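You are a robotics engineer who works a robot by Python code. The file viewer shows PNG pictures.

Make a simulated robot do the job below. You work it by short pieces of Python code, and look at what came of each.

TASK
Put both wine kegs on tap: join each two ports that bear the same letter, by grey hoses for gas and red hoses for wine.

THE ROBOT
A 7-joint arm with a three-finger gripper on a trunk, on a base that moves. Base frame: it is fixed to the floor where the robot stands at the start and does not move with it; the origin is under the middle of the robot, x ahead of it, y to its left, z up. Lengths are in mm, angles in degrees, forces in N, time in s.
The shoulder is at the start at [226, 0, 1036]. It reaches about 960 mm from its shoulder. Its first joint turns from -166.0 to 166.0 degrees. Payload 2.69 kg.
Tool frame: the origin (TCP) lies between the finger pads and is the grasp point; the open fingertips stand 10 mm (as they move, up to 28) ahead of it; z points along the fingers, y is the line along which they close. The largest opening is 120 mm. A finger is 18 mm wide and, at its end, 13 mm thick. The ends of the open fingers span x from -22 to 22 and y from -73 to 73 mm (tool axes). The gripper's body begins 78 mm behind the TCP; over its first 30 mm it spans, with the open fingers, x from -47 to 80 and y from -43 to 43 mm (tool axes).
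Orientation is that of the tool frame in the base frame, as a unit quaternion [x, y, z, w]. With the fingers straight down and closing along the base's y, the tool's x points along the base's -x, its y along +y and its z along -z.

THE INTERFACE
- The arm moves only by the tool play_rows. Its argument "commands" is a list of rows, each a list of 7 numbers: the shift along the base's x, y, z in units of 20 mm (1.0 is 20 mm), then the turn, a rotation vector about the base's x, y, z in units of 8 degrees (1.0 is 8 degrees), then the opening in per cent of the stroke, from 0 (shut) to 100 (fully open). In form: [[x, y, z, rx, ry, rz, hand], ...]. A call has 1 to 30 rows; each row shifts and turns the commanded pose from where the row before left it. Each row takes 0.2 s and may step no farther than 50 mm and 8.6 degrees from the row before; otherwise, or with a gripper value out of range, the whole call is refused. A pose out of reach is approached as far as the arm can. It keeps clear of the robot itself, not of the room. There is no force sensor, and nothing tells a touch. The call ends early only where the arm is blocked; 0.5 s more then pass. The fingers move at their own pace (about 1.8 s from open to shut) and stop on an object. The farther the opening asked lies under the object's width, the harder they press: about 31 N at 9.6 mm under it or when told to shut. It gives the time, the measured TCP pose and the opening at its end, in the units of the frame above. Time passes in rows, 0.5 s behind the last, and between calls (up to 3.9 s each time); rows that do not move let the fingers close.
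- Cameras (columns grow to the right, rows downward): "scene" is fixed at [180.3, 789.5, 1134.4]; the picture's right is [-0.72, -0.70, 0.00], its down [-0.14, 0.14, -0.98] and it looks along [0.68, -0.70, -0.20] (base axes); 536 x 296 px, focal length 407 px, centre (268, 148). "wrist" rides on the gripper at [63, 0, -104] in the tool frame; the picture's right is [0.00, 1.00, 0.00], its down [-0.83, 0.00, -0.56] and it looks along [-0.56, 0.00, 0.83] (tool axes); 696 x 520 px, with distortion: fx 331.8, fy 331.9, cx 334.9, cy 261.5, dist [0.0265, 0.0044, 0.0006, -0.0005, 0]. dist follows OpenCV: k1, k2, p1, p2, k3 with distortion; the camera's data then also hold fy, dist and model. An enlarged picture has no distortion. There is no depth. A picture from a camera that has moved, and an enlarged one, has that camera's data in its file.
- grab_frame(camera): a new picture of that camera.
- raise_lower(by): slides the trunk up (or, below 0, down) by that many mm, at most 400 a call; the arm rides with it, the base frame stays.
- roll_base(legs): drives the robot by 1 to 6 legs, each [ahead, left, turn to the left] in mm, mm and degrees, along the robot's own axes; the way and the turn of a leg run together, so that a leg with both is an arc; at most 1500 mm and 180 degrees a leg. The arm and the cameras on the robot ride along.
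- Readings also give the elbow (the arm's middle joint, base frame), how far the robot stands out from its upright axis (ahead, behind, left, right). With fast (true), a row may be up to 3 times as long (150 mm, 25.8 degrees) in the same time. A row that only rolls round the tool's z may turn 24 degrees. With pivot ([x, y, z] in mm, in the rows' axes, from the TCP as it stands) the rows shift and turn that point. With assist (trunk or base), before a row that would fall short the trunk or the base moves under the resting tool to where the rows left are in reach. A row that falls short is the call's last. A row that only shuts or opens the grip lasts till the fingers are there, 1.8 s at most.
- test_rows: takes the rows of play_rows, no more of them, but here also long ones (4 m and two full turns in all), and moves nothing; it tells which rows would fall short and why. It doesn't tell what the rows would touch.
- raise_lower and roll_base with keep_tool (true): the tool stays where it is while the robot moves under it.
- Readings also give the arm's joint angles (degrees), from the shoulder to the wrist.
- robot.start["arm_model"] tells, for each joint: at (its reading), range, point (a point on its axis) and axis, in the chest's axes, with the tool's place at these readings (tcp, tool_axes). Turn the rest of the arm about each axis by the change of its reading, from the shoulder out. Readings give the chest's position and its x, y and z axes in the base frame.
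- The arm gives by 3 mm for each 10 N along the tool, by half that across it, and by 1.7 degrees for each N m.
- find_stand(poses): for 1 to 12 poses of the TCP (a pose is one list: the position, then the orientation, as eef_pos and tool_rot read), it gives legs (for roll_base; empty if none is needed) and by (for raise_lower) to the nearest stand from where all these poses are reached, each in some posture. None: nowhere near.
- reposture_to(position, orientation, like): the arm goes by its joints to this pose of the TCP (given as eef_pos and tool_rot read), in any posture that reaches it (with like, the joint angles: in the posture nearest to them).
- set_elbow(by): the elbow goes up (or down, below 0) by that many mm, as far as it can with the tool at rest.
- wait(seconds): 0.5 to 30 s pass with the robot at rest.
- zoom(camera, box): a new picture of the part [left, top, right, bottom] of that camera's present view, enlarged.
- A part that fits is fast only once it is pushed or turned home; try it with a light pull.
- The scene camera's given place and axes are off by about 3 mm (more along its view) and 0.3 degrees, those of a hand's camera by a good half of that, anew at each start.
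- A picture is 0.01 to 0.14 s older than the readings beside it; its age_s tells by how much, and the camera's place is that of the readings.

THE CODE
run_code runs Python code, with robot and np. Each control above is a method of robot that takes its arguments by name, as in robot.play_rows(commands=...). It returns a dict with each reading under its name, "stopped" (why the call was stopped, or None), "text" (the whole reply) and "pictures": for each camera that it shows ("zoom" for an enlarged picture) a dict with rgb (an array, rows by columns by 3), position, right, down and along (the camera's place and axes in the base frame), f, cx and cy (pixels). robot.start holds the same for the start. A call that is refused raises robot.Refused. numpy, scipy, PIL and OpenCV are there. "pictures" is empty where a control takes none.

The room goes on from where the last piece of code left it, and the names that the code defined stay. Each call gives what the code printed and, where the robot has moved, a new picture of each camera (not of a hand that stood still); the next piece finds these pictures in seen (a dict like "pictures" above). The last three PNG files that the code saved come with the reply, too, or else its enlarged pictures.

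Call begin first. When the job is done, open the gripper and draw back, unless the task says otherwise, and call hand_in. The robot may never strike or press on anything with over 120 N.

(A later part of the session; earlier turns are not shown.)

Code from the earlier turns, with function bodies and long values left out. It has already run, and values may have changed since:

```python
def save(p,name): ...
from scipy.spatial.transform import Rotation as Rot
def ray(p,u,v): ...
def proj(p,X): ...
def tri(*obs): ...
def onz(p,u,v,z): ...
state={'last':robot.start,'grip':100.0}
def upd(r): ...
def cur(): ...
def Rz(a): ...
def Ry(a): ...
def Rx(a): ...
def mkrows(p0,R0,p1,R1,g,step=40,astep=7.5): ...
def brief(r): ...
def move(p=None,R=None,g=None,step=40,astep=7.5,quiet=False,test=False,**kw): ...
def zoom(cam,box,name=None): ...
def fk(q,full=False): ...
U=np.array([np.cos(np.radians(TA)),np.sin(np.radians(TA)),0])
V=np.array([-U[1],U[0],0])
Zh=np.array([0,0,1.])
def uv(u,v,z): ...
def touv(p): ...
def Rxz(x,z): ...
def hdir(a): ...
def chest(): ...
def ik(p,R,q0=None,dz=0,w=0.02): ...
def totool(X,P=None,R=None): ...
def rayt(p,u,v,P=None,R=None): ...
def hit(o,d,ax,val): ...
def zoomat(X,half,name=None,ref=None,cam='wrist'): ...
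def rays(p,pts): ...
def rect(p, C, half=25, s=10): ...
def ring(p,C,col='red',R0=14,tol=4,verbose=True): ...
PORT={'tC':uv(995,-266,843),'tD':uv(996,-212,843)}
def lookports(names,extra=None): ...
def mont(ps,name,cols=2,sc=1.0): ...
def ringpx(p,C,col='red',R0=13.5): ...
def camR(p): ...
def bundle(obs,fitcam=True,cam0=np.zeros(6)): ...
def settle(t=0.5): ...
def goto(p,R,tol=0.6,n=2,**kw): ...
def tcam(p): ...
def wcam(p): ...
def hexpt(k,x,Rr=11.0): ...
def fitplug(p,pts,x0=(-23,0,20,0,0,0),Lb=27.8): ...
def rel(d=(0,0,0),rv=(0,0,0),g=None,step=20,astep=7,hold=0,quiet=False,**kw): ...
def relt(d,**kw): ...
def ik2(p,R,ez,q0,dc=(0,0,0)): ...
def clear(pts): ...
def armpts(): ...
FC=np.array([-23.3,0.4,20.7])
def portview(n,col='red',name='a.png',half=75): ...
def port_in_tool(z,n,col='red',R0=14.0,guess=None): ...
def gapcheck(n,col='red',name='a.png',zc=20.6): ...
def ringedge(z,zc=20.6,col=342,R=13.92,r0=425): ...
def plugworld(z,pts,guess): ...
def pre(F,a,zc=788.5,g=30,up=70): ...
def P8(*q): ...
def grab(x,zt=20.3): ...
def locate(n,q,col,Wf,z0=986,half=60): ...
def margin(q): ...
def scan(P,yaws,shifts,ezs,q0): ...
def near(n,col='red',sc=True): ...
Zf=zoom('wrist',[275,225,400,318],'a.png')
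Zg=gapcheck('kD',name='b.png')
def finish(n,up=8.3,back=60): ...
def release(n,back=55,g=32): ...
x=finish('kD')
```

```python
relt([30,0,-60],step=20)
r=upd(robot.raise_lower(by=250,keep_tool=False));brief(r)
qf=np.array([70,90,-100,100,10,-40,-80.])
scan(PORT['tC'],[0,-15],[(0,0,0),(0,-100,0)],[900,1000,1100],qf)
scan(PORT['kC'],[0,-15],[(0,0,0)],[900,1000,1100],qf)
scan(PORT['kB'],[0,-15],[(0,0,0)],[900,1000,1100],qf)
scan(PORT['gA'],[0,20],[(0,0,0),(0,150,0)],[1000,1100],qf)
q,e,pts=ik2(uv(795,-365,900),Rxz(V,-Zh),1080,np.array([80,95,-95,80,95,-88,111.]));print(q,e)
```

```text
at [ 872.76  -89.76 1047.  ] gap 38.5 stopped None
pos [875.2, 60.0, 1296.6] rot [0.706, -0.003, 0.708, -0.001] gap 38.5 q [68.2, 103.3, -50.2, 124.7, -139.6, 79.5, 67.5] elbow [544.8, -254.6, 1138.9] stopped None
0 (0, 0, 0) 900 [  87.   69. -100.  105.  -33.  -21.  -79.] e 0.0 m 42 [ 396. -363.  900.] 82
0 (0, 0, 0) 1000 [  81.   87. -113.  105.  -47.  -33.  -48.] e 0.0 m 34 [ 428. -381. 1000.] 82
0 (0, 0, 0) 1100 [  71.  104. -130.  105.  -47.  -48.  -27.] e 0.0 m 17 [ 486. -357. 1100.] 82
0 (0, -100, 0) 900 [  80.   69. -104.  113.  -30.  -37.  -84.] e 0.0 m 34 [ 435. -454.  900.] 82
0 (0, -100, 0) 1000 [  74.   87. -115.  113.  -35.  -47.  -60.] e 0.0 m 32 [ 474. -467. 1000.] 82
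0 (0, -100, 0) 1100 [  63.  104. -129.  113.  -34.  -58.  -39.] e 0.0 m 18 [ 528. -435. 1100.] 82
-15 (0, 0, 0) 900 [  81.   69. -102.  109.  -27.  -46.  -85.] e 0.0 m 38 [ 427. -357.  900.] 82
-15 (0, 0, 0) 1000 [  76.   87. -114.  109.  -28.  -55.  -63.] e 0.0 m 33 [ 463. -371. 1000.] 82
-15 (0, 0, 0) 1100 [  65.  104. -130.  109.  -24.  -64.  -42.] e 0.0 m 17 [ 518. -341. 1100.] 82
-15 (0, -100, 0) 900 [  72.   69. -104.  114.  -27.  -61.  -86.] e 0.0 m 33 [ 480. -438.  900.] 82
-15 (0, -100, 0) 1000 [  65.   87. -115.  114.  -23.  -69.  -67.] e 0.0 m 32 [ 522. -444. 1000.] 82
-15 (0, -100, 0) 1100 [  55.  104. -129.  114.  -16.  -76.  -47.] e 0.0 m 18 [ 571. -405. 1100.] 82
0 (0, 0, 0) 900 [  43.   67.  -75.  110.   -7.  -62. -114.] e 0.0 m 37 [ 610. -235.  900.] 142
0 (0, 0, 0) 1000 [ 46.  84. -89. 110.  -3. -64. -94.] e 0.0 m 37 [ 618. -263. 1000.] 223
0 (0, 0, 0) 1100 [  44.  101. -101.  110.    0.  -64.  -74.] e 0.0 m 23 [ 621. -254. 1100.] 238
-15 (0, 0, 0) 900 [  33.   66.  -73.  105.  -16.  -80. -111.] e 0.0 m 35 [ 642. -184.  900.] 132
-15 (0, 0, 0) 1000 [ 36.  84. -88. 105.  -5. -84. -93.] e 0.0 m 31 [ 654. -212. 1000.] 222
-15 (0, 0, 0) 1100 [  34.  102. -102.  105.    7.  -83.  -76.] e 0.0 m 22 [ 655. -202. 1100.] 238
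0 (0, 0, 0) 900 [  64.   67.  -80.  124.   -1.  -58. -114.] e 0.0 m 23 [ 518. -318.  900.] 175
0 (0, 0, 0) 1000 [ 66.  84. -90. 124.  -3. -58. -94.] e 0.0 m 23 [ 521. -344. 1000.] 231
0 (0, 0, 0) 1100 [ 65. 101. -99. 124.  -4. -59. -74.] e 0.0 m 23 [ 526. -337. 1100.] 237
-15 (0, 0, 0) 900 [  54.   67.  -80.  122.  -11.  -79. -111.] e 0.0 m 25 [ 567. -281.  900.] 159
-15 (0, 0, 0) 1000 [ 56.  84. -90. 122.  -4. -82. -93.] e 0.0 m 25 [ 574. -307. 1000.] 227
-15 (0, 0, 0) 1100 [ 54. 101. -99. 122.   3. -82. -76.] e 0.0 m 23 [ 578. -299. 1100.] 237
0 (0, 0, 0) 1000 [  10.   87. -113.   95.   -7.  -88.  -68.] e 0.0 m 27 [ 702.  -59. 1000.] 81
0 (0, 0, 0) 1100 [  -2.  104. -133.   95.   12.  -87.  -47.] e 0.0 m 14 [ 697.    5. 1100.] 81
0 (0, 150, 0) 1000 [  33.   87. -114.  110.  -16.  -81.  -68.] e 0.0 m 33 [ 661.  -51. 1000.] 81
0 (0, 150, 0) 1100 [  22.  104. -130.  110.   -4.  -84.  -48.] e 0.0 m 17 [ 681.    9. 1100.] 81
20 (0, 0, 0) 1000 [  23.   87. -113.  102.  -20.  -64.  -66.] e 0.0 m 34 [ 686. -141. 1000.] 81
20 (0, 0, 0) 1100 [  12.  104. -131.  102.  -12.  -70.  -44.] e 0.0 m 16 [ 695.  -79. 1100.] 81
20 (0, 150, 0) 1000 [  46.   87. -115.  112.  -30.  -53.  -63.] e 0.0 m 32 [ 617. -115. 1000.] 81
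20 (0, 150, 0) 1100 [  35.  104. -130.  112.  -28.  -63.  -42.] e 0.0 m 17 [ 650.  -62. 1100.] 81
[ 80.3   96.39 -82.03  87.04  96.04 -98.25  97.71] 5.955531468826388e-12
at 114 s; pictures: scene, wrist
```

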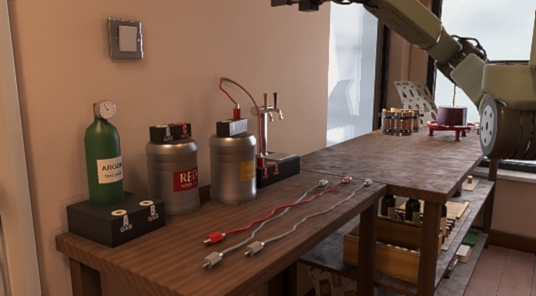

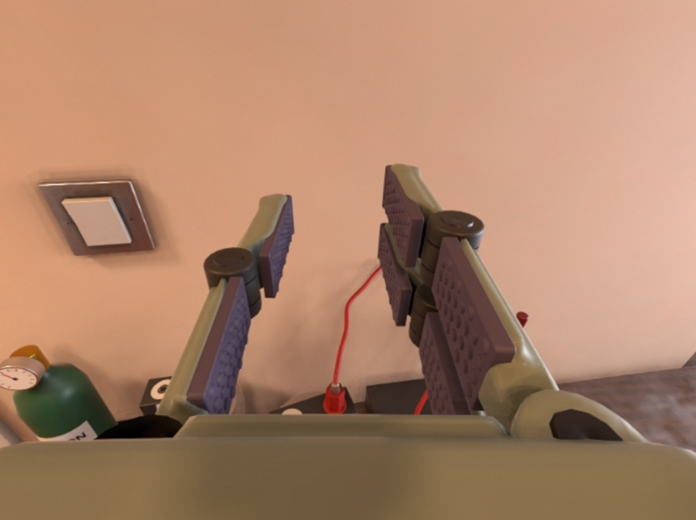

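```python
def preview(q1):
    q0=np.array(state['last']['joint angles']);c,A=chest()
    with np.printoptions(precision=0):
        for t in np.linspace(0,1,9):
            p,R,pts=fk(q0+(q1-q0)*t,True);print(round(t,2),touv(A@p+c),touv(A@pts[3]+c))
Pt=uv(800,-330,1080);Rt=Rxz(V,-Zh)
q1,e,pts=ik2(Pt,Rt,1150,np.array([80,105,-70,80,100,-105,100.]));print(q1,e)
preview(q1)
```

```text
[  72.63  107.54  -68.01   75.14  102.73 -115.     98.85] 0.0038920076683150026
0.0 [ 872.  -90. 1296.] [ 496. -342. 1140.]
0.12 [ 888.    5. 1251.] [ 494. -342. 1142.]
0.25 [ 868.   64. 1294.] [ 491. -343. 1144.]
0.38 [ 875.   33. 1396.] [ 489. -343. 1146.]
0.5 [ 926.  -96. 1461.] [ 486. -344. 1148.]
0.62 [ 978. -262. 1417.] [ 484. -344. 1150.]
0.75 [ 979. -374. 1279.] [ 481. -345. 1152.]
0.88 [ 911. -385. 1137.] [ 478. -345. 1154.]
1.0 [ 800. -330. 1080.] [ 476. -346. 1156.]
at 114 s; pictures: none, as the robot has not moved
```

```python
move(uv(800,-150,1290),quiet=True)
Pt=uv(800,-330,1260);Rt=Rxz(Zh,hdir(-15))
q1,e,pts=ik2(Pt,Rt,1100,np.array([80,100,-60,120,30,-60,-100.]));print(q1,e);preview(q1)
try:
    r=upd(robot.reposture_to(position=list(Pt),orientation=list(Rt.as_quat()),like=list(q1)));brief(r)
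except robot.Refused as ex: print('refused',ex)
```

```text
[ 106.94   97.15  -54.88  124.11   52.84  -45.83 -124.15] 5.367550501397186e-13
0.0 [ 799. -148. 1291.] [ 423. -379. 1097.]
0.12 [ 800.  -81. 1243.] [ 404. -383. 1097.]
0.25 [ 773.  -22. 1232.] [ 385. -385. 1098.]
0.38 [ 742.    8. 1265.] [ 365. -387. 1098.]
0.5 [ 730.   -4. 1324.] [ 346. -388. 1099.]
0.62 [ 743.  -63. 1376.] [ 326. -387. 1099.]
0.75 [ 772. -156. 1390.] [ 306. -386. 1099.]
0.88 [ 798. -255. 1349.] [ 287. -383. 1100.]
1.0 [ 800. -330. 1260.] [ 267. -379. 1100.]
refused it found no way there; nothing moved
at 115 s; pictures: scene, wrist
```

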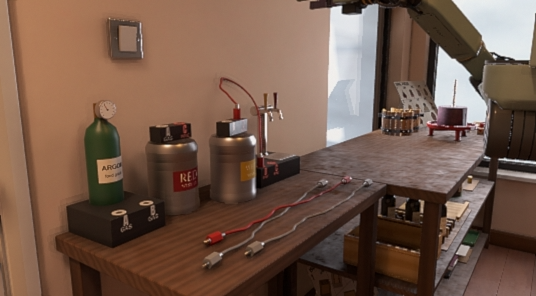

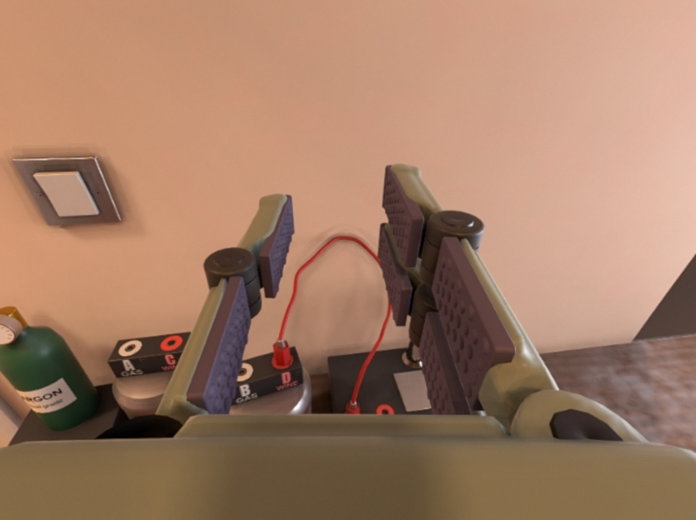

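```python
def fkw(q):
    c,A=chest();p,R=fk(np.array(q,float));return A@p+c,Rot.from_matrix(A@R)
q=np.array(state['last']['joint angles']);print(q)
qa=np.array([85,100,-72,115,-130,20,65.]);Pa,Ra=fkw(qa);print(touv(Pa),touv(Ra.apply([0,0,1])));preview(qa)
move(Pa,Ra,test=True)
```

```text
[  80.7   95.6  -40.6  133.7 -131.2   78.3   61. ]
[ 943.93 -147.15 1192.94] [0.96 0.29 0.01]
0.0 [ 799. -148. 1291.] [ 423. -379. 1097.]
0.12 [ 824. -141. 1282.] [ 422. -379. 1099.]
0.25 [ 847. -136. 1273.] [ 420. -379. 1100.]
0.38 [ 868. -132. 1262.] [ 418. -379. 1102.]
0.5 [ 888. -131. 1249.] [ 416. -379. 1103.]
0.62 [ 905. -132. 1236.] [ 414. -379. 1105.]
0.75 [ 921. -135. 1222.] [ 412. -379. 1106.]
0.88 [ 933. -140. 1208.] [ 410. -380. 1107.]
1.0 [ 944. -147. 1193.] [ 407. -380. 1108.]
every row is in reach
at 115 s; pictures: scene, wrist
```

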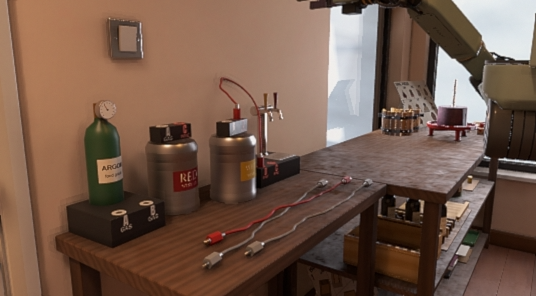

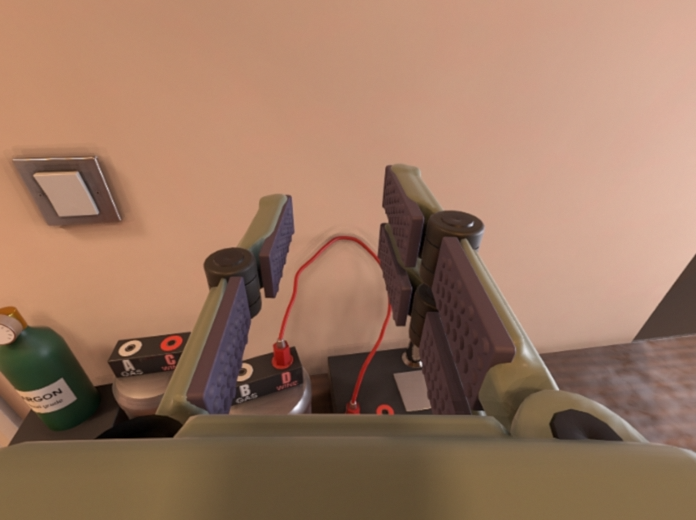

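```python
qa=np.array([92,103,-66,122,-130,22,65.]);Pa,Ra=fkw(qa);print(touv(Pa),touv(Ra.apply([0,0,1])))
r=move(Pa,Ra);settle()
q=np.array(state['last']['joint angles']);qb=q.copy();qb[4]+=180;qb[5]*=-1;qb[6]+=(-180 if q[6]>0 else 180);print(q,qb)
if q[5]>0:
    preview(qb)
    try:
        P,R=cur();r=upd(robot.reposture_to(position=list(P),orientation=list(R.as_quat()),like=list(qb)));brief(r)
    except robot.Refused as ex: print('refused',ex)
```

```text
[ 891.69 -139.53 1232.03] [0.96 0.27 0.04]
pos [903.4, 10.0, 1233.8] rot [0.679, 0.132, 0.699, -0.179] gap 38.5 q [78.0, 79.2, -50.8, 122.1, -120.8, 44.9, 35.9] elbow [503.4, -293.8, 994.7] stopped None
[  78.1   79.2  -50.8  122.1 -120.9   45.1   36. ] [  78.1   79.2  -50.8  122.1   59.1  -45.1 -144. ]
0.0 [ 892. -144. 1234.] [ 445. -376.  993.]
0.12 [ 861.  -79. 1251.] [ 445. -376.  993.]
0.25 [ 824.  -46. 1290.] [ 445. -376.  993.]
0.38 [ 799.  -48. 1336.] [ 445. -376.  993.]
0.5 [ 795.  -77. 1371.] [ 445. -376.  993.]
0.62 [ 816. -117. 1381.] [ 445. -376.  993.]
0.75 [ 850. -150. 1358.] [ 445. -376.  993.]
0.88 [ 881. -161. 1305.] [ 445. -376.  993.]
1.0 [ 892. -144. 1234.] [ 445. -376.  993.]
pos [904.2, 10.1, 1233.8] rot [0.68, 0.133, 0.699, -0.178] gap 38.5 q [95.1, 109.3, -69.0, 121.8, 41.2, -16.8, -101.7] elbow [403.8, -304.7, 1166.4] stopped None
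at 121 s; pictures: scene, wrist
```

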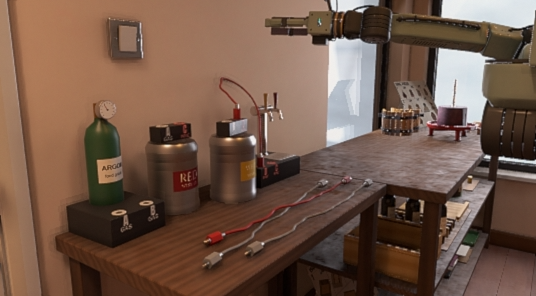

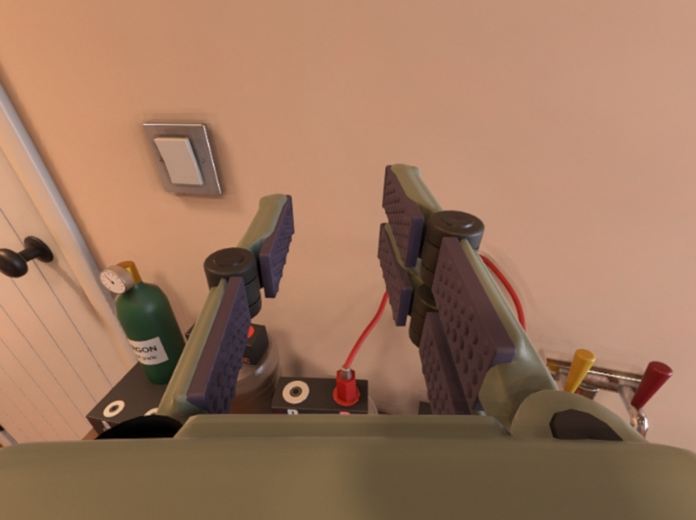

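```python
move(uv(820,-250,1030),Rxz(U,-Zh))
move(uv(795,-355,910),Rxz(V,-Zh));settle()
E=uv(795,-378,789)
Wa=robot.grab_frame(camera='wrist')['pictures']['wrist']
Za=zoomat(E,70,'a.png',Wa)
```

```text
pos [849.6, -108.0, 1028.6] rot [0.997, 0.083, -0.001, -0.001] gap 38.5 q [71.3, 109.5, -76.0, 86.7, 109.5, -104.4, -159.4] elbow [536.9, -254.0, 1165.2] stopped None
pos [849.0, -123.9, 1012.1] rot [0.978, 0.208, 0.0, -0.001] gap 38.5 q [69.2, 96.1, -65.3, 88.1, 95.9, -114.8, -172.6] elbow [556.1, -266.9, 1090.7] stopped None
at 127 s; pictures: scene, wrist, a.png
```

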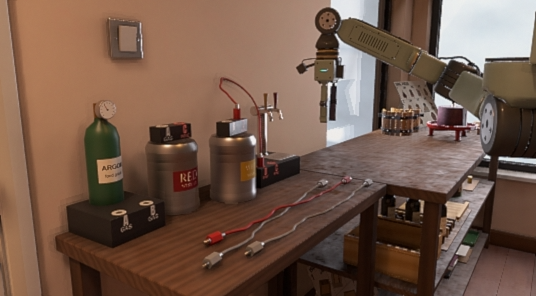

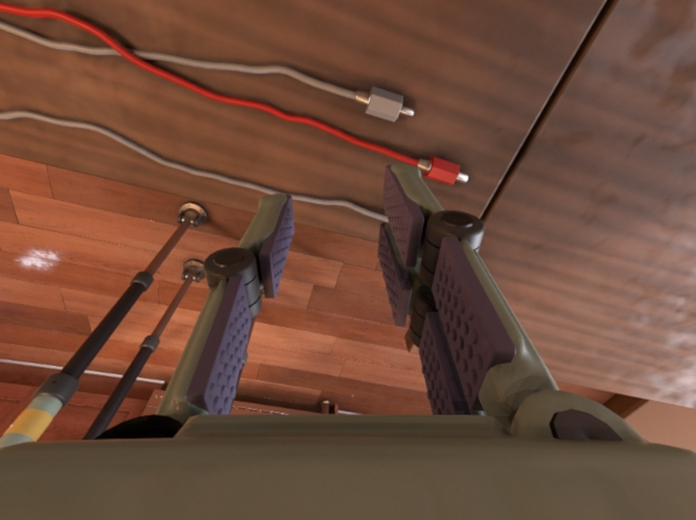

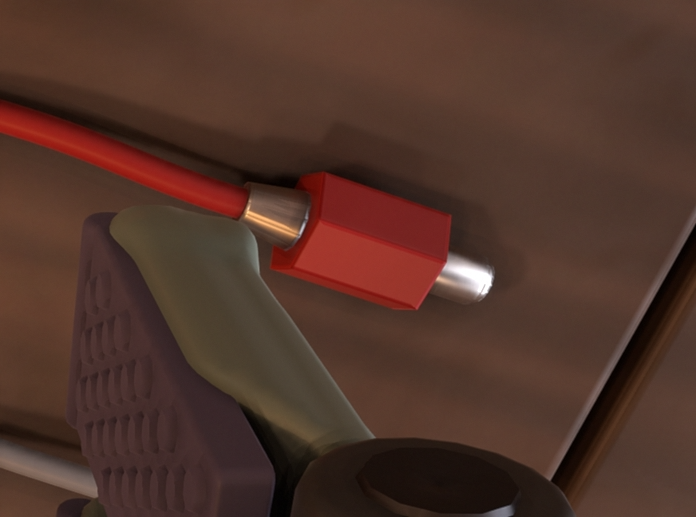

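```python
def flipwrist():
    r=move(Pa,Ra);settle()
    q=np.array(state['last']['joint angles']);qb=q.copy();qb[4]+=(-180 if q[4]>0 else 180);qb[5]*=-1;qb[6]+=(-180 if q[6]>0 else 180);print(q,qb)
    preview(qb)
    try:
        P,R=cur();r=upd(robot.reposture_to(position=list(P),orientation=list(R.as_quat()),like=list(qb)));brief(r)
    except robot.Refused as ex: print('refused',ex)
move(uv(820,-250,1030),Rxz(U,-Zh))
move(uv(850,-200,1150),Rxz(U+Zh,U-Zh))
flipwrist()
```

```text
pos [850.4, -105.8, 1028.5] rot [0.996, 0.085, 0.001, -0.001] gap 38.5 q [69.6, 103.6, -69.9, 87.0, 103.5, -110.0, -157.6] elbow [548.9, -257.7, 1135.8] stopped None
pos [872.4, -54.6, 1150.6] rot [0.92, 0.079, 0.382, -0.03] gap 38.5 q [81.1, 101.6, -53.2, 109.7, 89.1, -82.3, -146.0] elbow [486.5, -291.2, 1130.2] stopped None
pos [902.9, 15.2, 1230.3] rot [0.68, 0.135, 0.698, -0.181] gap 38.5 q [77.5, 78.6, -50.8, 122.5, 58.9, -45.4, -144.3] elbow [504.5, -295.2, 988.1] stopped None
[  77.5   78.5  -50.8  122.6   58.8  -45.4 -144.3] [  77.5   78.5  -50.8  122.6 -121.2   45.4   35.7]
0.0 [ 891. -138. 1230.] [ 447. -375.  988.]
0.12 [ 880. -155. 1302.] [ 447. -375.  988.]
0.25 [ 849. -145. 1355.] [ 447. -375.  988.]
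0.38 [ 814. -113. 1379.] [ 447. -375.  988.]
0.5 [ 793.  -72. 1369.] [ 447. -375.  988.]
0.62 [ 796.  -43. 1333.] [ 447. -375.  988.]
0.75 [ 821.  -40. 1287.] [ 447. -375.  988.]
0.88 [ 859.  -73. 1248.] [ 447. -375.  988.]
1.0 [ 891. -138. 1230.] [ 447. -375.  988.]
pos [902.0, 15.7, 1230.8] rot [0.679, 0.135, 0.699, -0.179] gap 38.5 q [86.9, 92.3, -60.9, 122.6, -123.9, 31.3, 50.3] elbow [457.1, -318.2, 1069.6] stopped None
at 136 s; pictures: scene, wrist
```

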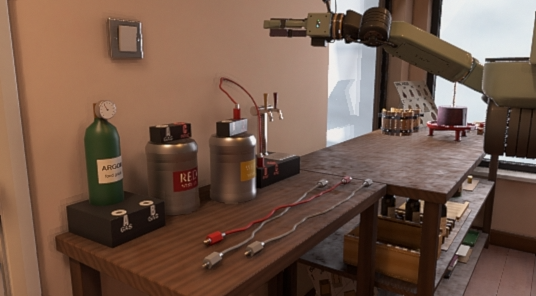

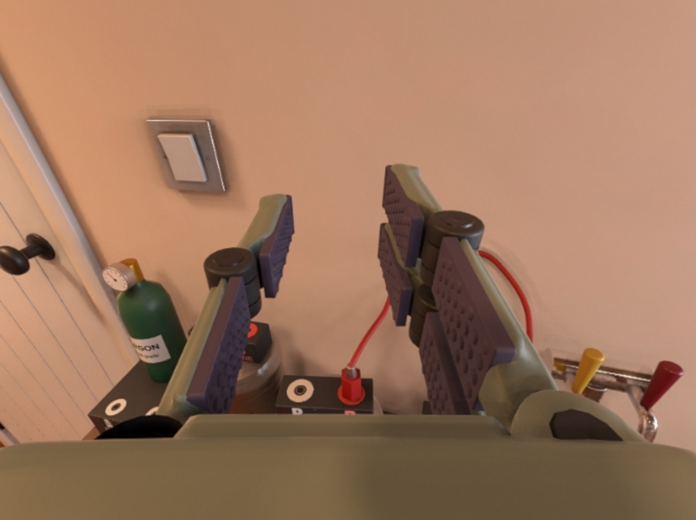

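```python
move(uv(850,-200,1150),Rxz(U+Zh,U-Zh),quiet=True)
move(uv(820,-250,1030),Rxz(U,-Zh))
move(uv(795,-355,910),Rxz(V,-Zh));settle()
Wa=robot.grab_frame(camera='wrist')['pictures']['wrist']
Za=zoomat(E,70,'a.png',Wa)
```

```text
pos [848.5, -106.4, 1027.7] rot [0.996, 0.084, -0.002, -0.002] gap 38.5 q [71.8, 111.2, -77.6, 86.7, -68.7, 102.8, 19.8] elbow [532.3, -252.0, 1173.3] stopped None
pos [846.4, -214.8, 913.7] rot [0.643, 0.766, 0.003, 0.002] gap 38.5 q [80.0, 97.6, -81.8, 87.7, -82.5, 98.2, -81.3] elbow [497.7, -295.8, 1091.4] stopped None
at 143 s; pictures: scene, wrist, a.png
```

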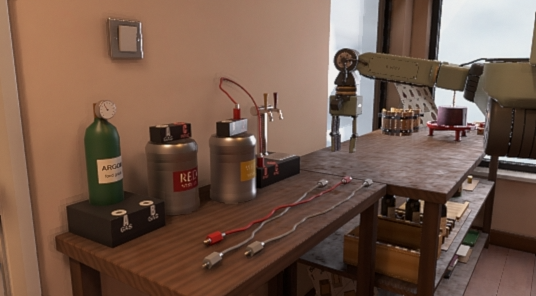

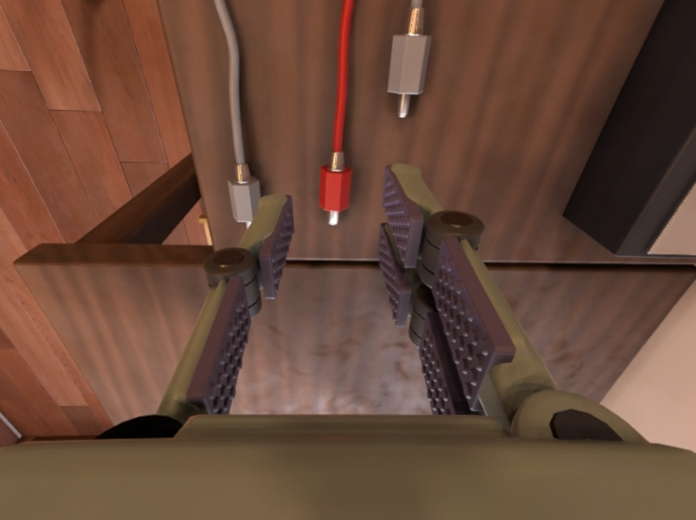

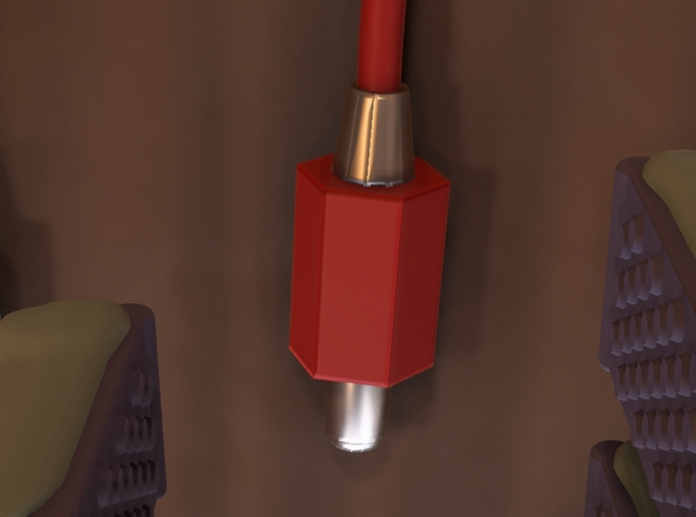

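```python
F,F2,a=plugworld(Za,P8((451,184),(403,200),(326,192),(297,166),(434,365),(388,387),(314,378),(289,348)),E)
Zb=pre(F2,a)
```

```text
front centre [-39.18  -1.01 125.16] rot [-8.36 -0.64  3.56] rms 0.5899428360070506
front [ 796.66 -393.46  787.01] heading to hose 86.53916901098498 pitch -0.06653386993817781 roll 8.525960178619652
 at known height [ 796.65 -392.8   788.52]
pos [850.3, -227.6, 817.0] rot [0.669, 0.743, 0.001, 0.004] gap 36.3 q [80.9, 91.0, -89.1, 88.6, -89.5, 90.8, -78.4] elbow [493.3, -301.5, 1042.6] stopped None
at 148 s; pictures: scene, wrist, a.png
```

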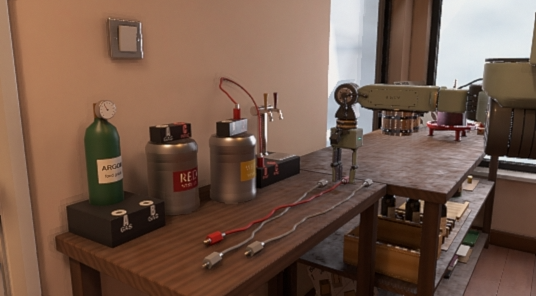

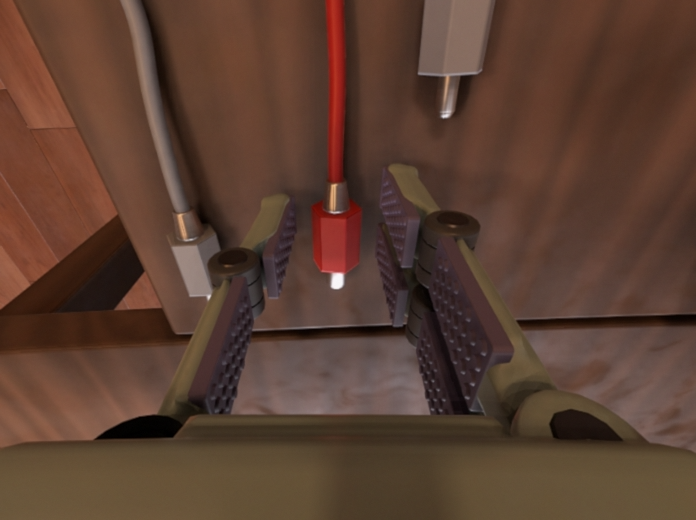

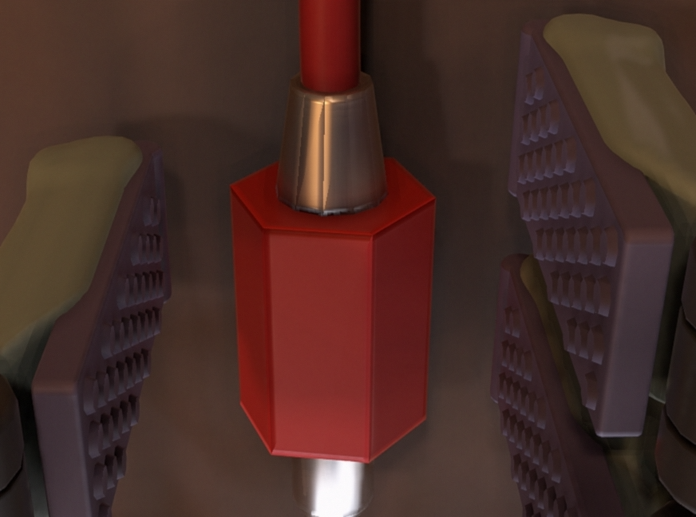

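```python
x=fitplug(Zb,P8((436,199),(373,236),(267,229),(230,186),(427,417),(369,462),(273,455),(240,403)))
Zc=grab(x)
```

```text
front centre [-24.23   0.28  28.16] rot [-8.15  0.38 -0.43] rms 0.765932559498585
shift [-1.23 -0.02  7.86]
at [ 798.12 -372.08  807.3 ] gap 21.4 stopped None
at [ 799.1  -369.91  835.2 ] gap 21.4 stopped None
at 152 s; pictures: scene, wrist, a.png
```

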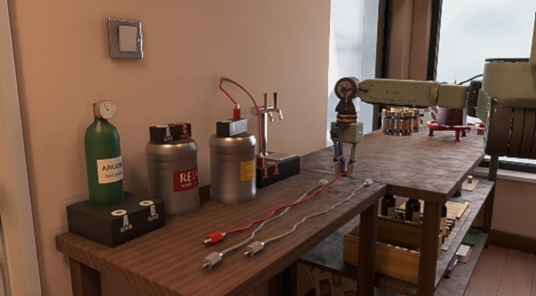

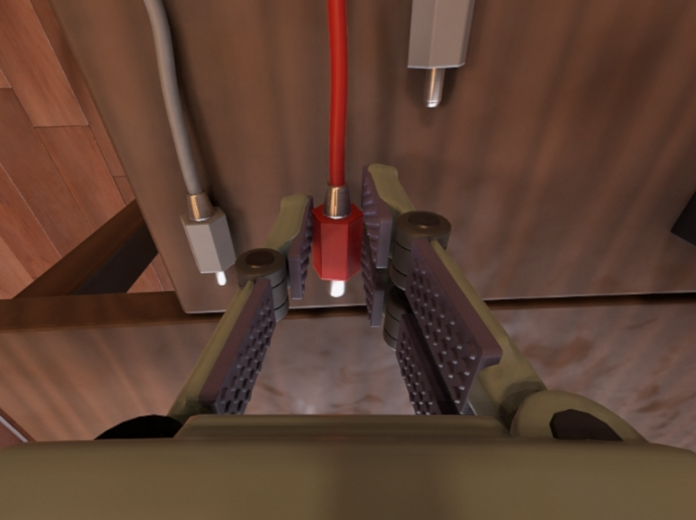

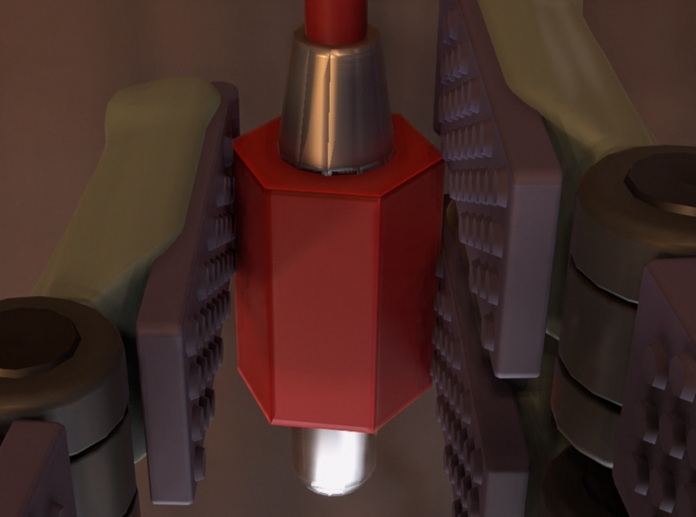

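```python
pf=fitplug(Zc,P8((445,159),(380,197),(266,191),(232,144),(433,387),(375,433),(271,425),(237,371)))
PORT['tD']=uv(1001.3,-210.5,839);PORT['tC']=uv(1000.3,-265.5,839)
move(uv(830,-350,920),step=20,quiet=True)
RI=Rxz(Zh,hdir(30))
move(uv(920,-300,935),RI,test=True)
r=move(uv(920,-300,935),RI,astep=6,step=20);settle();print(touv(np.array(r['elbow'])),clear(armpts()))
```

```text
front centre [-23.27   0.46  20.72] rot [-8.25 -0.55 -0.08] rms 0.8887811590969491
every row is in reach
pos [955.5, -140.8, 936.7] rot [0.661, 0.243, 0.667, -0.243] gap 21.4 q [87.8, 50.3, -63.5, 93.3, -63.6, 47.2, -59.5] elbow [435.5, -248.1, 818.3] stopped None
[ 386.92 -318.61  818.3 ] 136
at 158 s; pictures: scene, wrist
```

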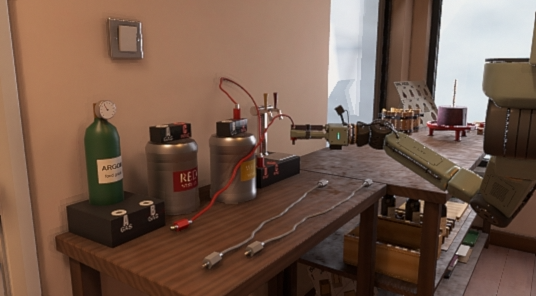

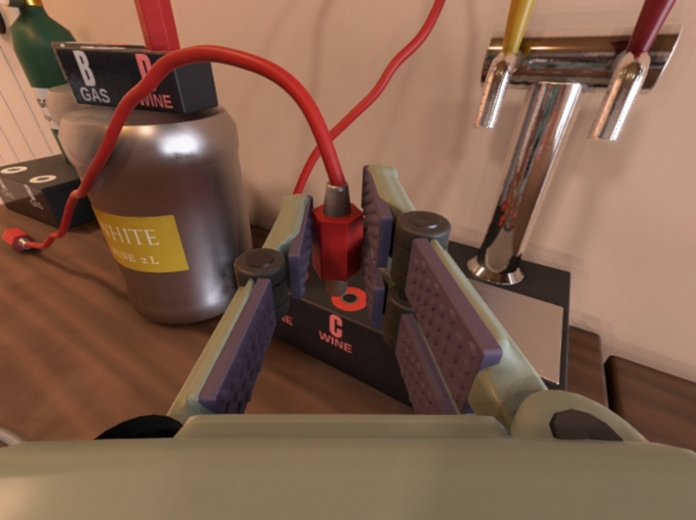

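```python
r=upd(robot.set_elbow(by=140));brief(r)
tgt=PORT['tC']+[0,0,45]-RI.apply(FC)
move(tgt+[0,0,15],RI,step=15,quiet=True)
r=move(tgt,RI,step=10);settle();print(touv(np.array(r['elbow'])),clear(armpts()))
Ze=zoom('wrist',[255,175,425,302],'b.png')
Zd=portview('tC')
C,px=port_in_tool(Zd,'tC',R0=13.92)
```

```text
pos [955.5, -140.8, 936.7] rot [0.662, 0.242, 0.667, -0.24] gap 21.4 q [94.0, 77.8, -93.3, 93.4, -7.4, 30.2, -95.8] elbow [417.1, -318.6, 959.4] stopped None
pos [1014.4, -105.2, 906.5] rot [0.665, 0.242, 0.666, -0.238] gap 21.4 q [83.4, 74.0, -91.8, 84.5, -9.8, 28.2, -97.1] elbow [475.9, -298.1, 935.9] stopped None
[ 418.22 -374.75  935.9 ] 127
ring [1000.11 -265.46  839.  ] R 14.04 n 90 res 0.044
tool (by height) [-67.89  -0.3   21.24] (by size) [-66.79  -0.3   20.19] px [355.43 265.21]
at 163 s; pictures: scene, wrist, b.png, a.png
```

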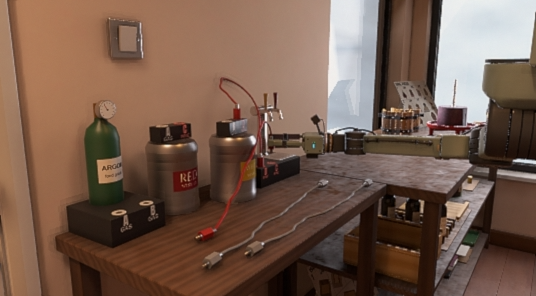

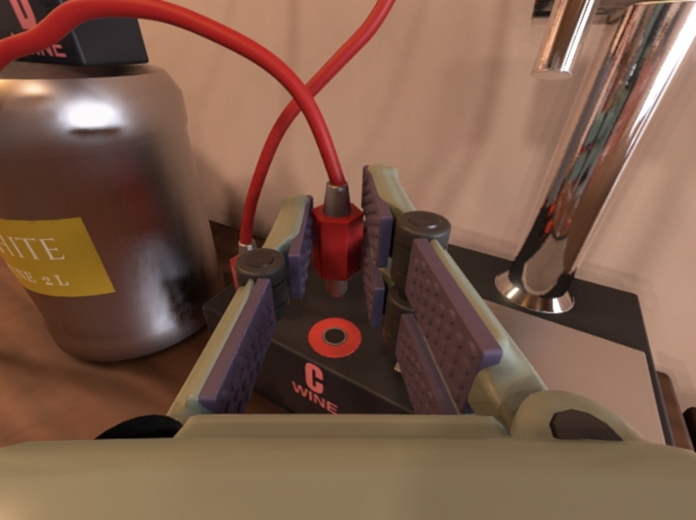

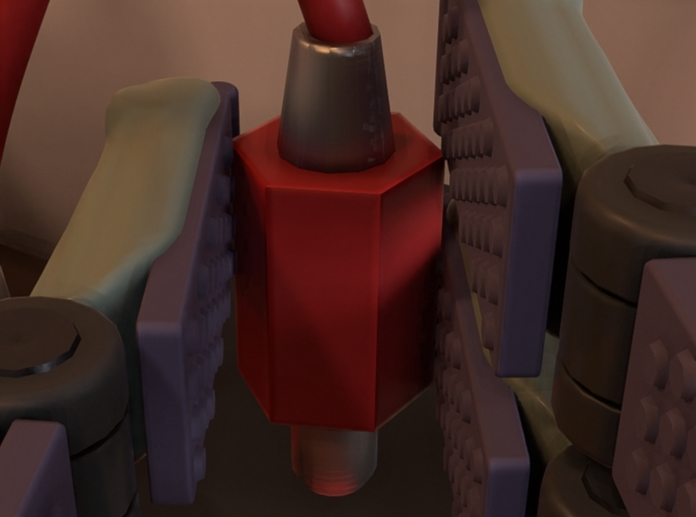

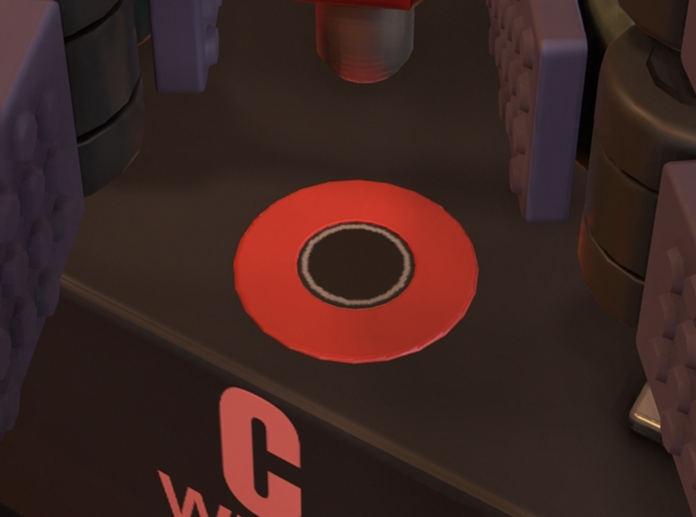

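```python
relt([-23.8,-0.6,-0.2],step=8,hold=1)
X=near('tC');print(clear(armpts()))
```

```text
at [ 979.69 -275.57  881.7 ] gap 21.4 stopped None
ring [1000.02 -264.61  839.91] R 14.09 n 78 res 0.048
port in tool [-42.03   0.95  21.21] world [ 998.66 -265.36  841.23]
101
at 165 s; pictures: scene, wrist, a.png, b.png
```

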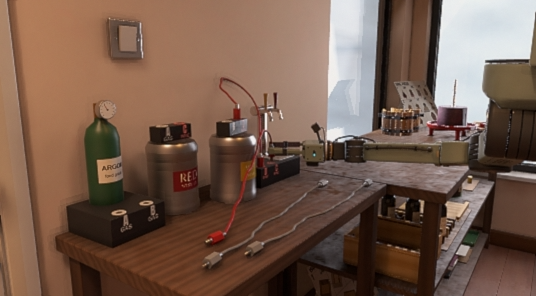

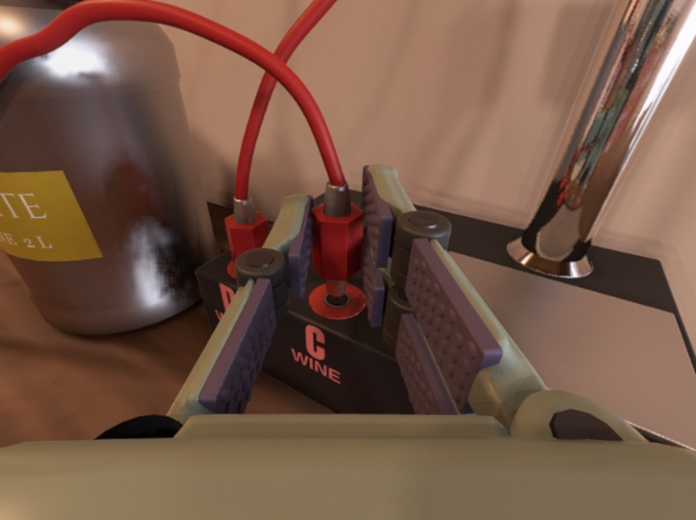

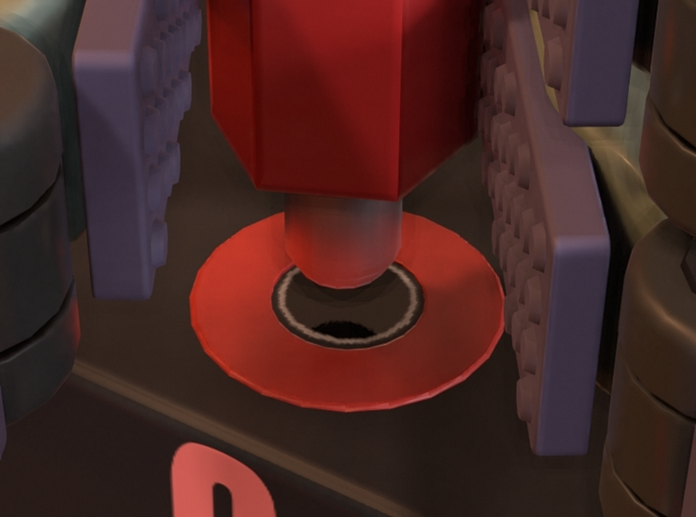

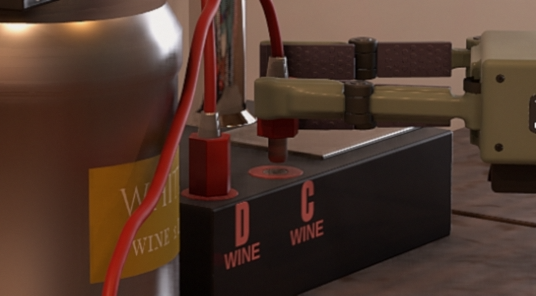

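```python
relt([-1,0.5,0.9],step=3,hold=1)
relt([-10,0,0],step=3,hold=1)
Zf=zoom('wrist',[275,225,400,318],'a.png');ringedge(Zf,r0=400)
```

```text
at [ 981.93 -274.95  879.9 ] gap 21.4 stopped None
at [ 983.39 -275.91  871.3 ] gap 21.4 stopped None
ring edge row 446 port x -33.35
at 166 s; pictures: scene, wrist, a.png
```

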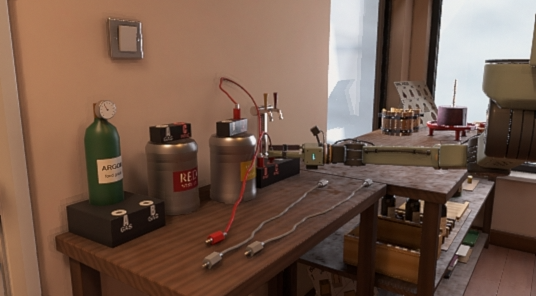

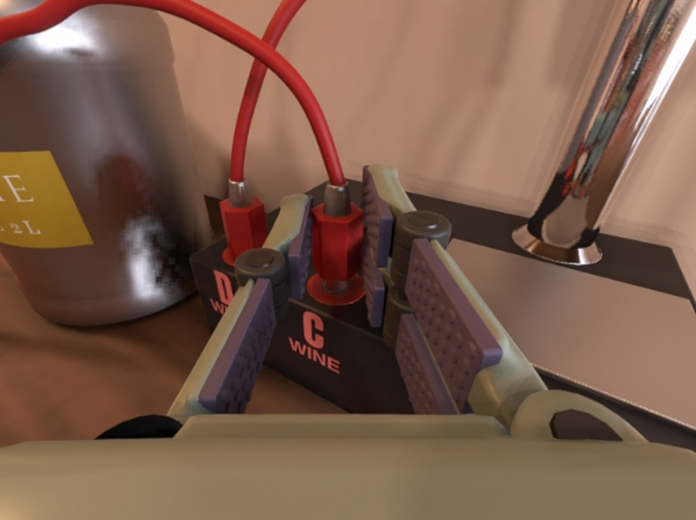

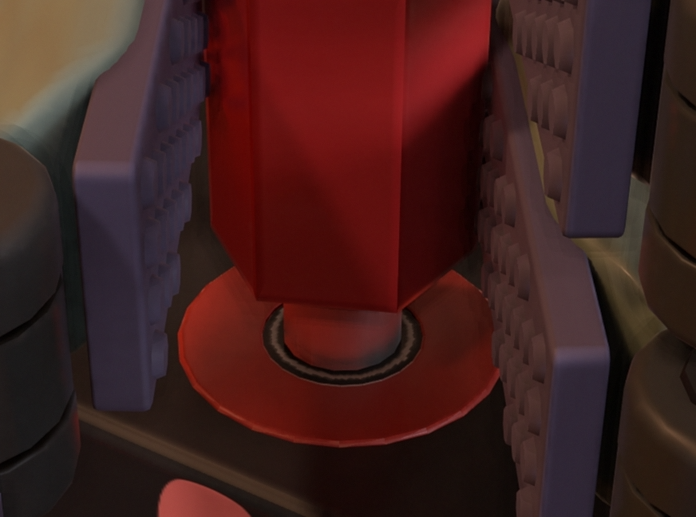

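```python
def push(n,d=13.5):
    rel([0,0,-d],step=2.5,hold=2,quiet=True);Zg=gapcheck(n,name='c.png');x1=ringedge(Zg)
    rel([0,0,-2],step=1,hold=2,quiet=True);Zg=gapcheck(n,name='c.png');x2=ringedge(Zg);brief(state['last'])
    return x1,x2
x1,x2=push('tC',13.8)
if x2>-24.2 and abs(x1-x2)<0.4:
    x=finish('tC')
    if x>x2-0.7: release('tC')
```

```text
ring edge row 455 port x -23.13
ring edge row 454 port x -23.03
pos [1015.3, -104.9, 862.7] rot [0.661, 0.243, 0.669, -0.238] gap 21.4 q [82.7, 69.1, -92.5, 81.2, -10.3, 30.4, -101.9] elbow [479.3, -284.0, 905.4] stopped None
at [ 983.06 -276.05  862.9 ] gap 21.4 stopped None
ring edge row 458 port x -23.42
pos [1015.7, -104.7, 862.9] rot [0.667, 0.243, 0.663, -0.238] gap 21.4 q [82.8, 69.9, -93.0, 81.7, -10.4, 29.9, -100.9] elbow [476.4, -284.0, 909.6] stopped None
at [ 935.68 -302.98  864.3 ] gap 38.2 stopped None
at 174 s; pictures: scene, wrist, c.png, b.png, a.png
```

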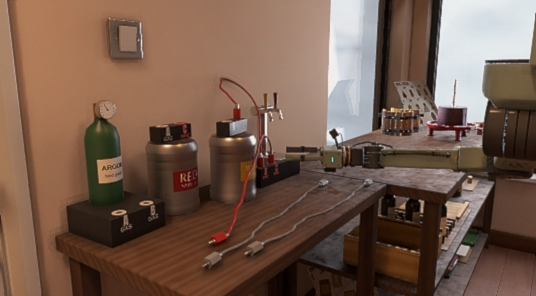

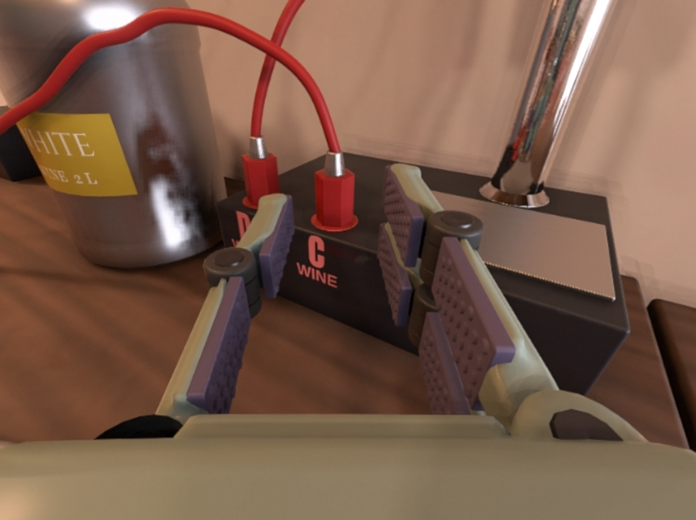

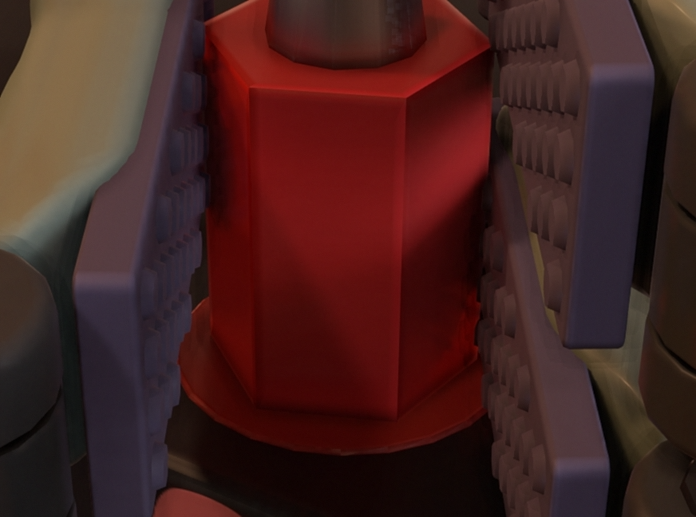

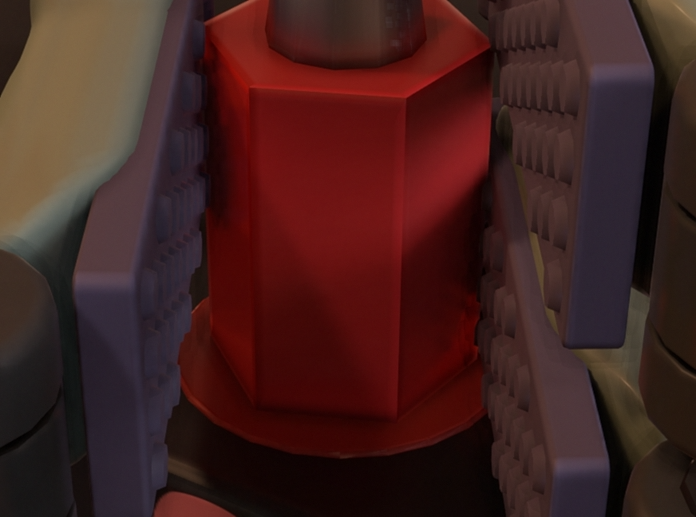

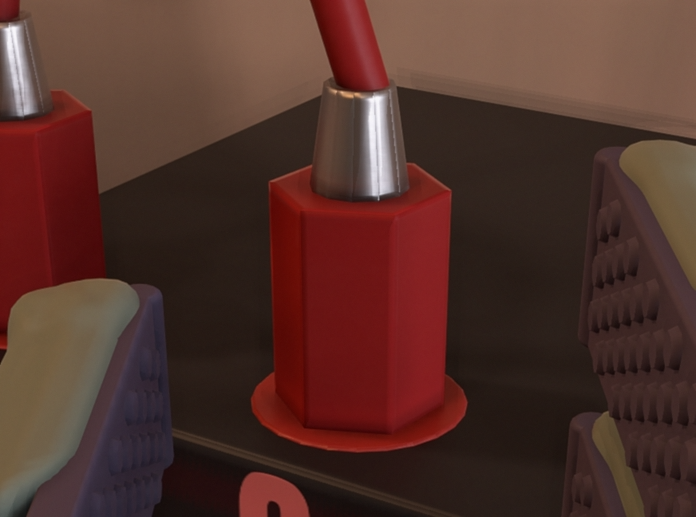

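```python
relt([70,0,-40],step=20)
move(uv(880,-300,1000),Rxz(Zh,hdir(30)))
move(uv(870,-200,1050),Rxz(Zh,hdir(-25)),astep=6)
E=onz(seen['scene'],219,238,789);print(touv(E))
```

```text
at [ 900.96 -322.46  935.6 ] gap 38.2 stopped None
pos [917.9, -146.3, 1000.5] rot [0.664, 0.243, 0.664, -0.242] gap 38.2 q [100.2, 86.3, -91.3, 101.3, -3.3, 29.0, -91.1] elbow [377.2, -330.3, 1007.2] stopped None
pos [891.8, -50.5, 1048.9] rot [0.701, -0.095, 0.7, 0.095] gap 38.2 q [82.0, 93.4, -88.2, 138.5, 3.5, -81.7, -88.6] elbow [488.9, -302.8, 1056.5] stopped None
[837.09 160.58 789.  ]
at 179 s; pictures: scene, wrist
```

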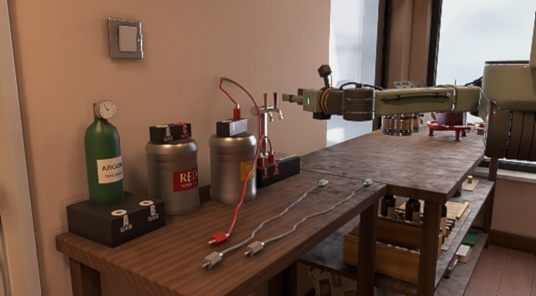

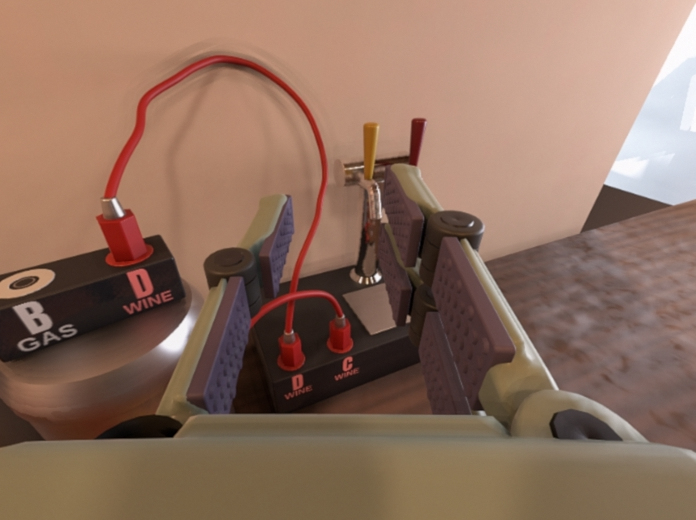

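```python
move(uv(840,0,1030),Rxz(Rz(-20).apply(U+Zh),Rz(-20).apply(U-Zh)))
r=move(E*[1,1,0]+[0,0,915]+uv(0,-15,0),Rxz(hdir(-80),-Zh));settle()
Wa=robot.grab_frame(camera='wrist')['pictures']['wrist']
Za=zoomat(E,70,'a.png',Wa)
```

```text
pos [826.7, 143.6, 1032.4] rot [0.92, -0.082, 0.383, 0.032] gap 38.2 q [52.9, 106.5, -69.4, 126.2, 70.1, -99.6, -88.7] elbow [615.0, -183.8, 1148.9] stopped None
pos [798.7, 286.2, 913.8] rot [0.817, -0.576, -0.002, -0.003] gap 38.2 q [28.8, 98.2, -80.1, 95.5, 99.3, -98.6, -31.6] elbow [693.9, -57.7, 1087.5] stopped None
at 184 s; pictures: scene, wrist, a.png
```

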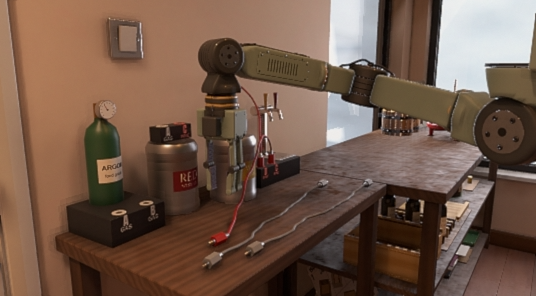

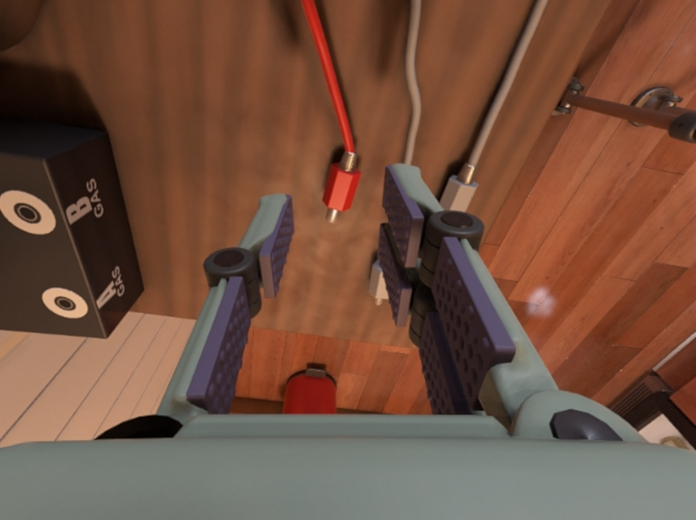

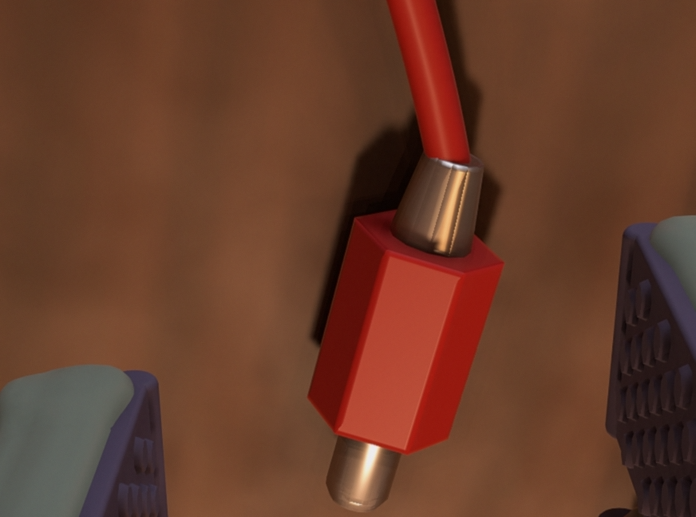

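```python
F,F2,a=plugworld(Za,P8((504,264),(462,275),(386,250),(356,217),(448,437),(407,453),(336,430),(308,397)),E)
Zb=pre(F2,a)
```

```text
front centre [-38.81   0.85 127.09] rot [-6.71 -0.46 14.86] rms 0.7565308021087679
front [828.91 183.7  787.27] heading to hose -94.90751582173753 pitch 0.01901767431550415 roll 6.673867550649615
 at known height [829.02 183.15 788.5 ]
pos [785.0, 297.8, 817.0] rot [0.737, -0.676, 0.001, -0.002] gap 35.5 q [28.5, 91.4, -89.1, 100.1, 91.2, -90.4, -13.4] elbow [695.9, -50.8, 1049.7] stopped None
at 188 s; pictures: scene, wrist, a.png
```

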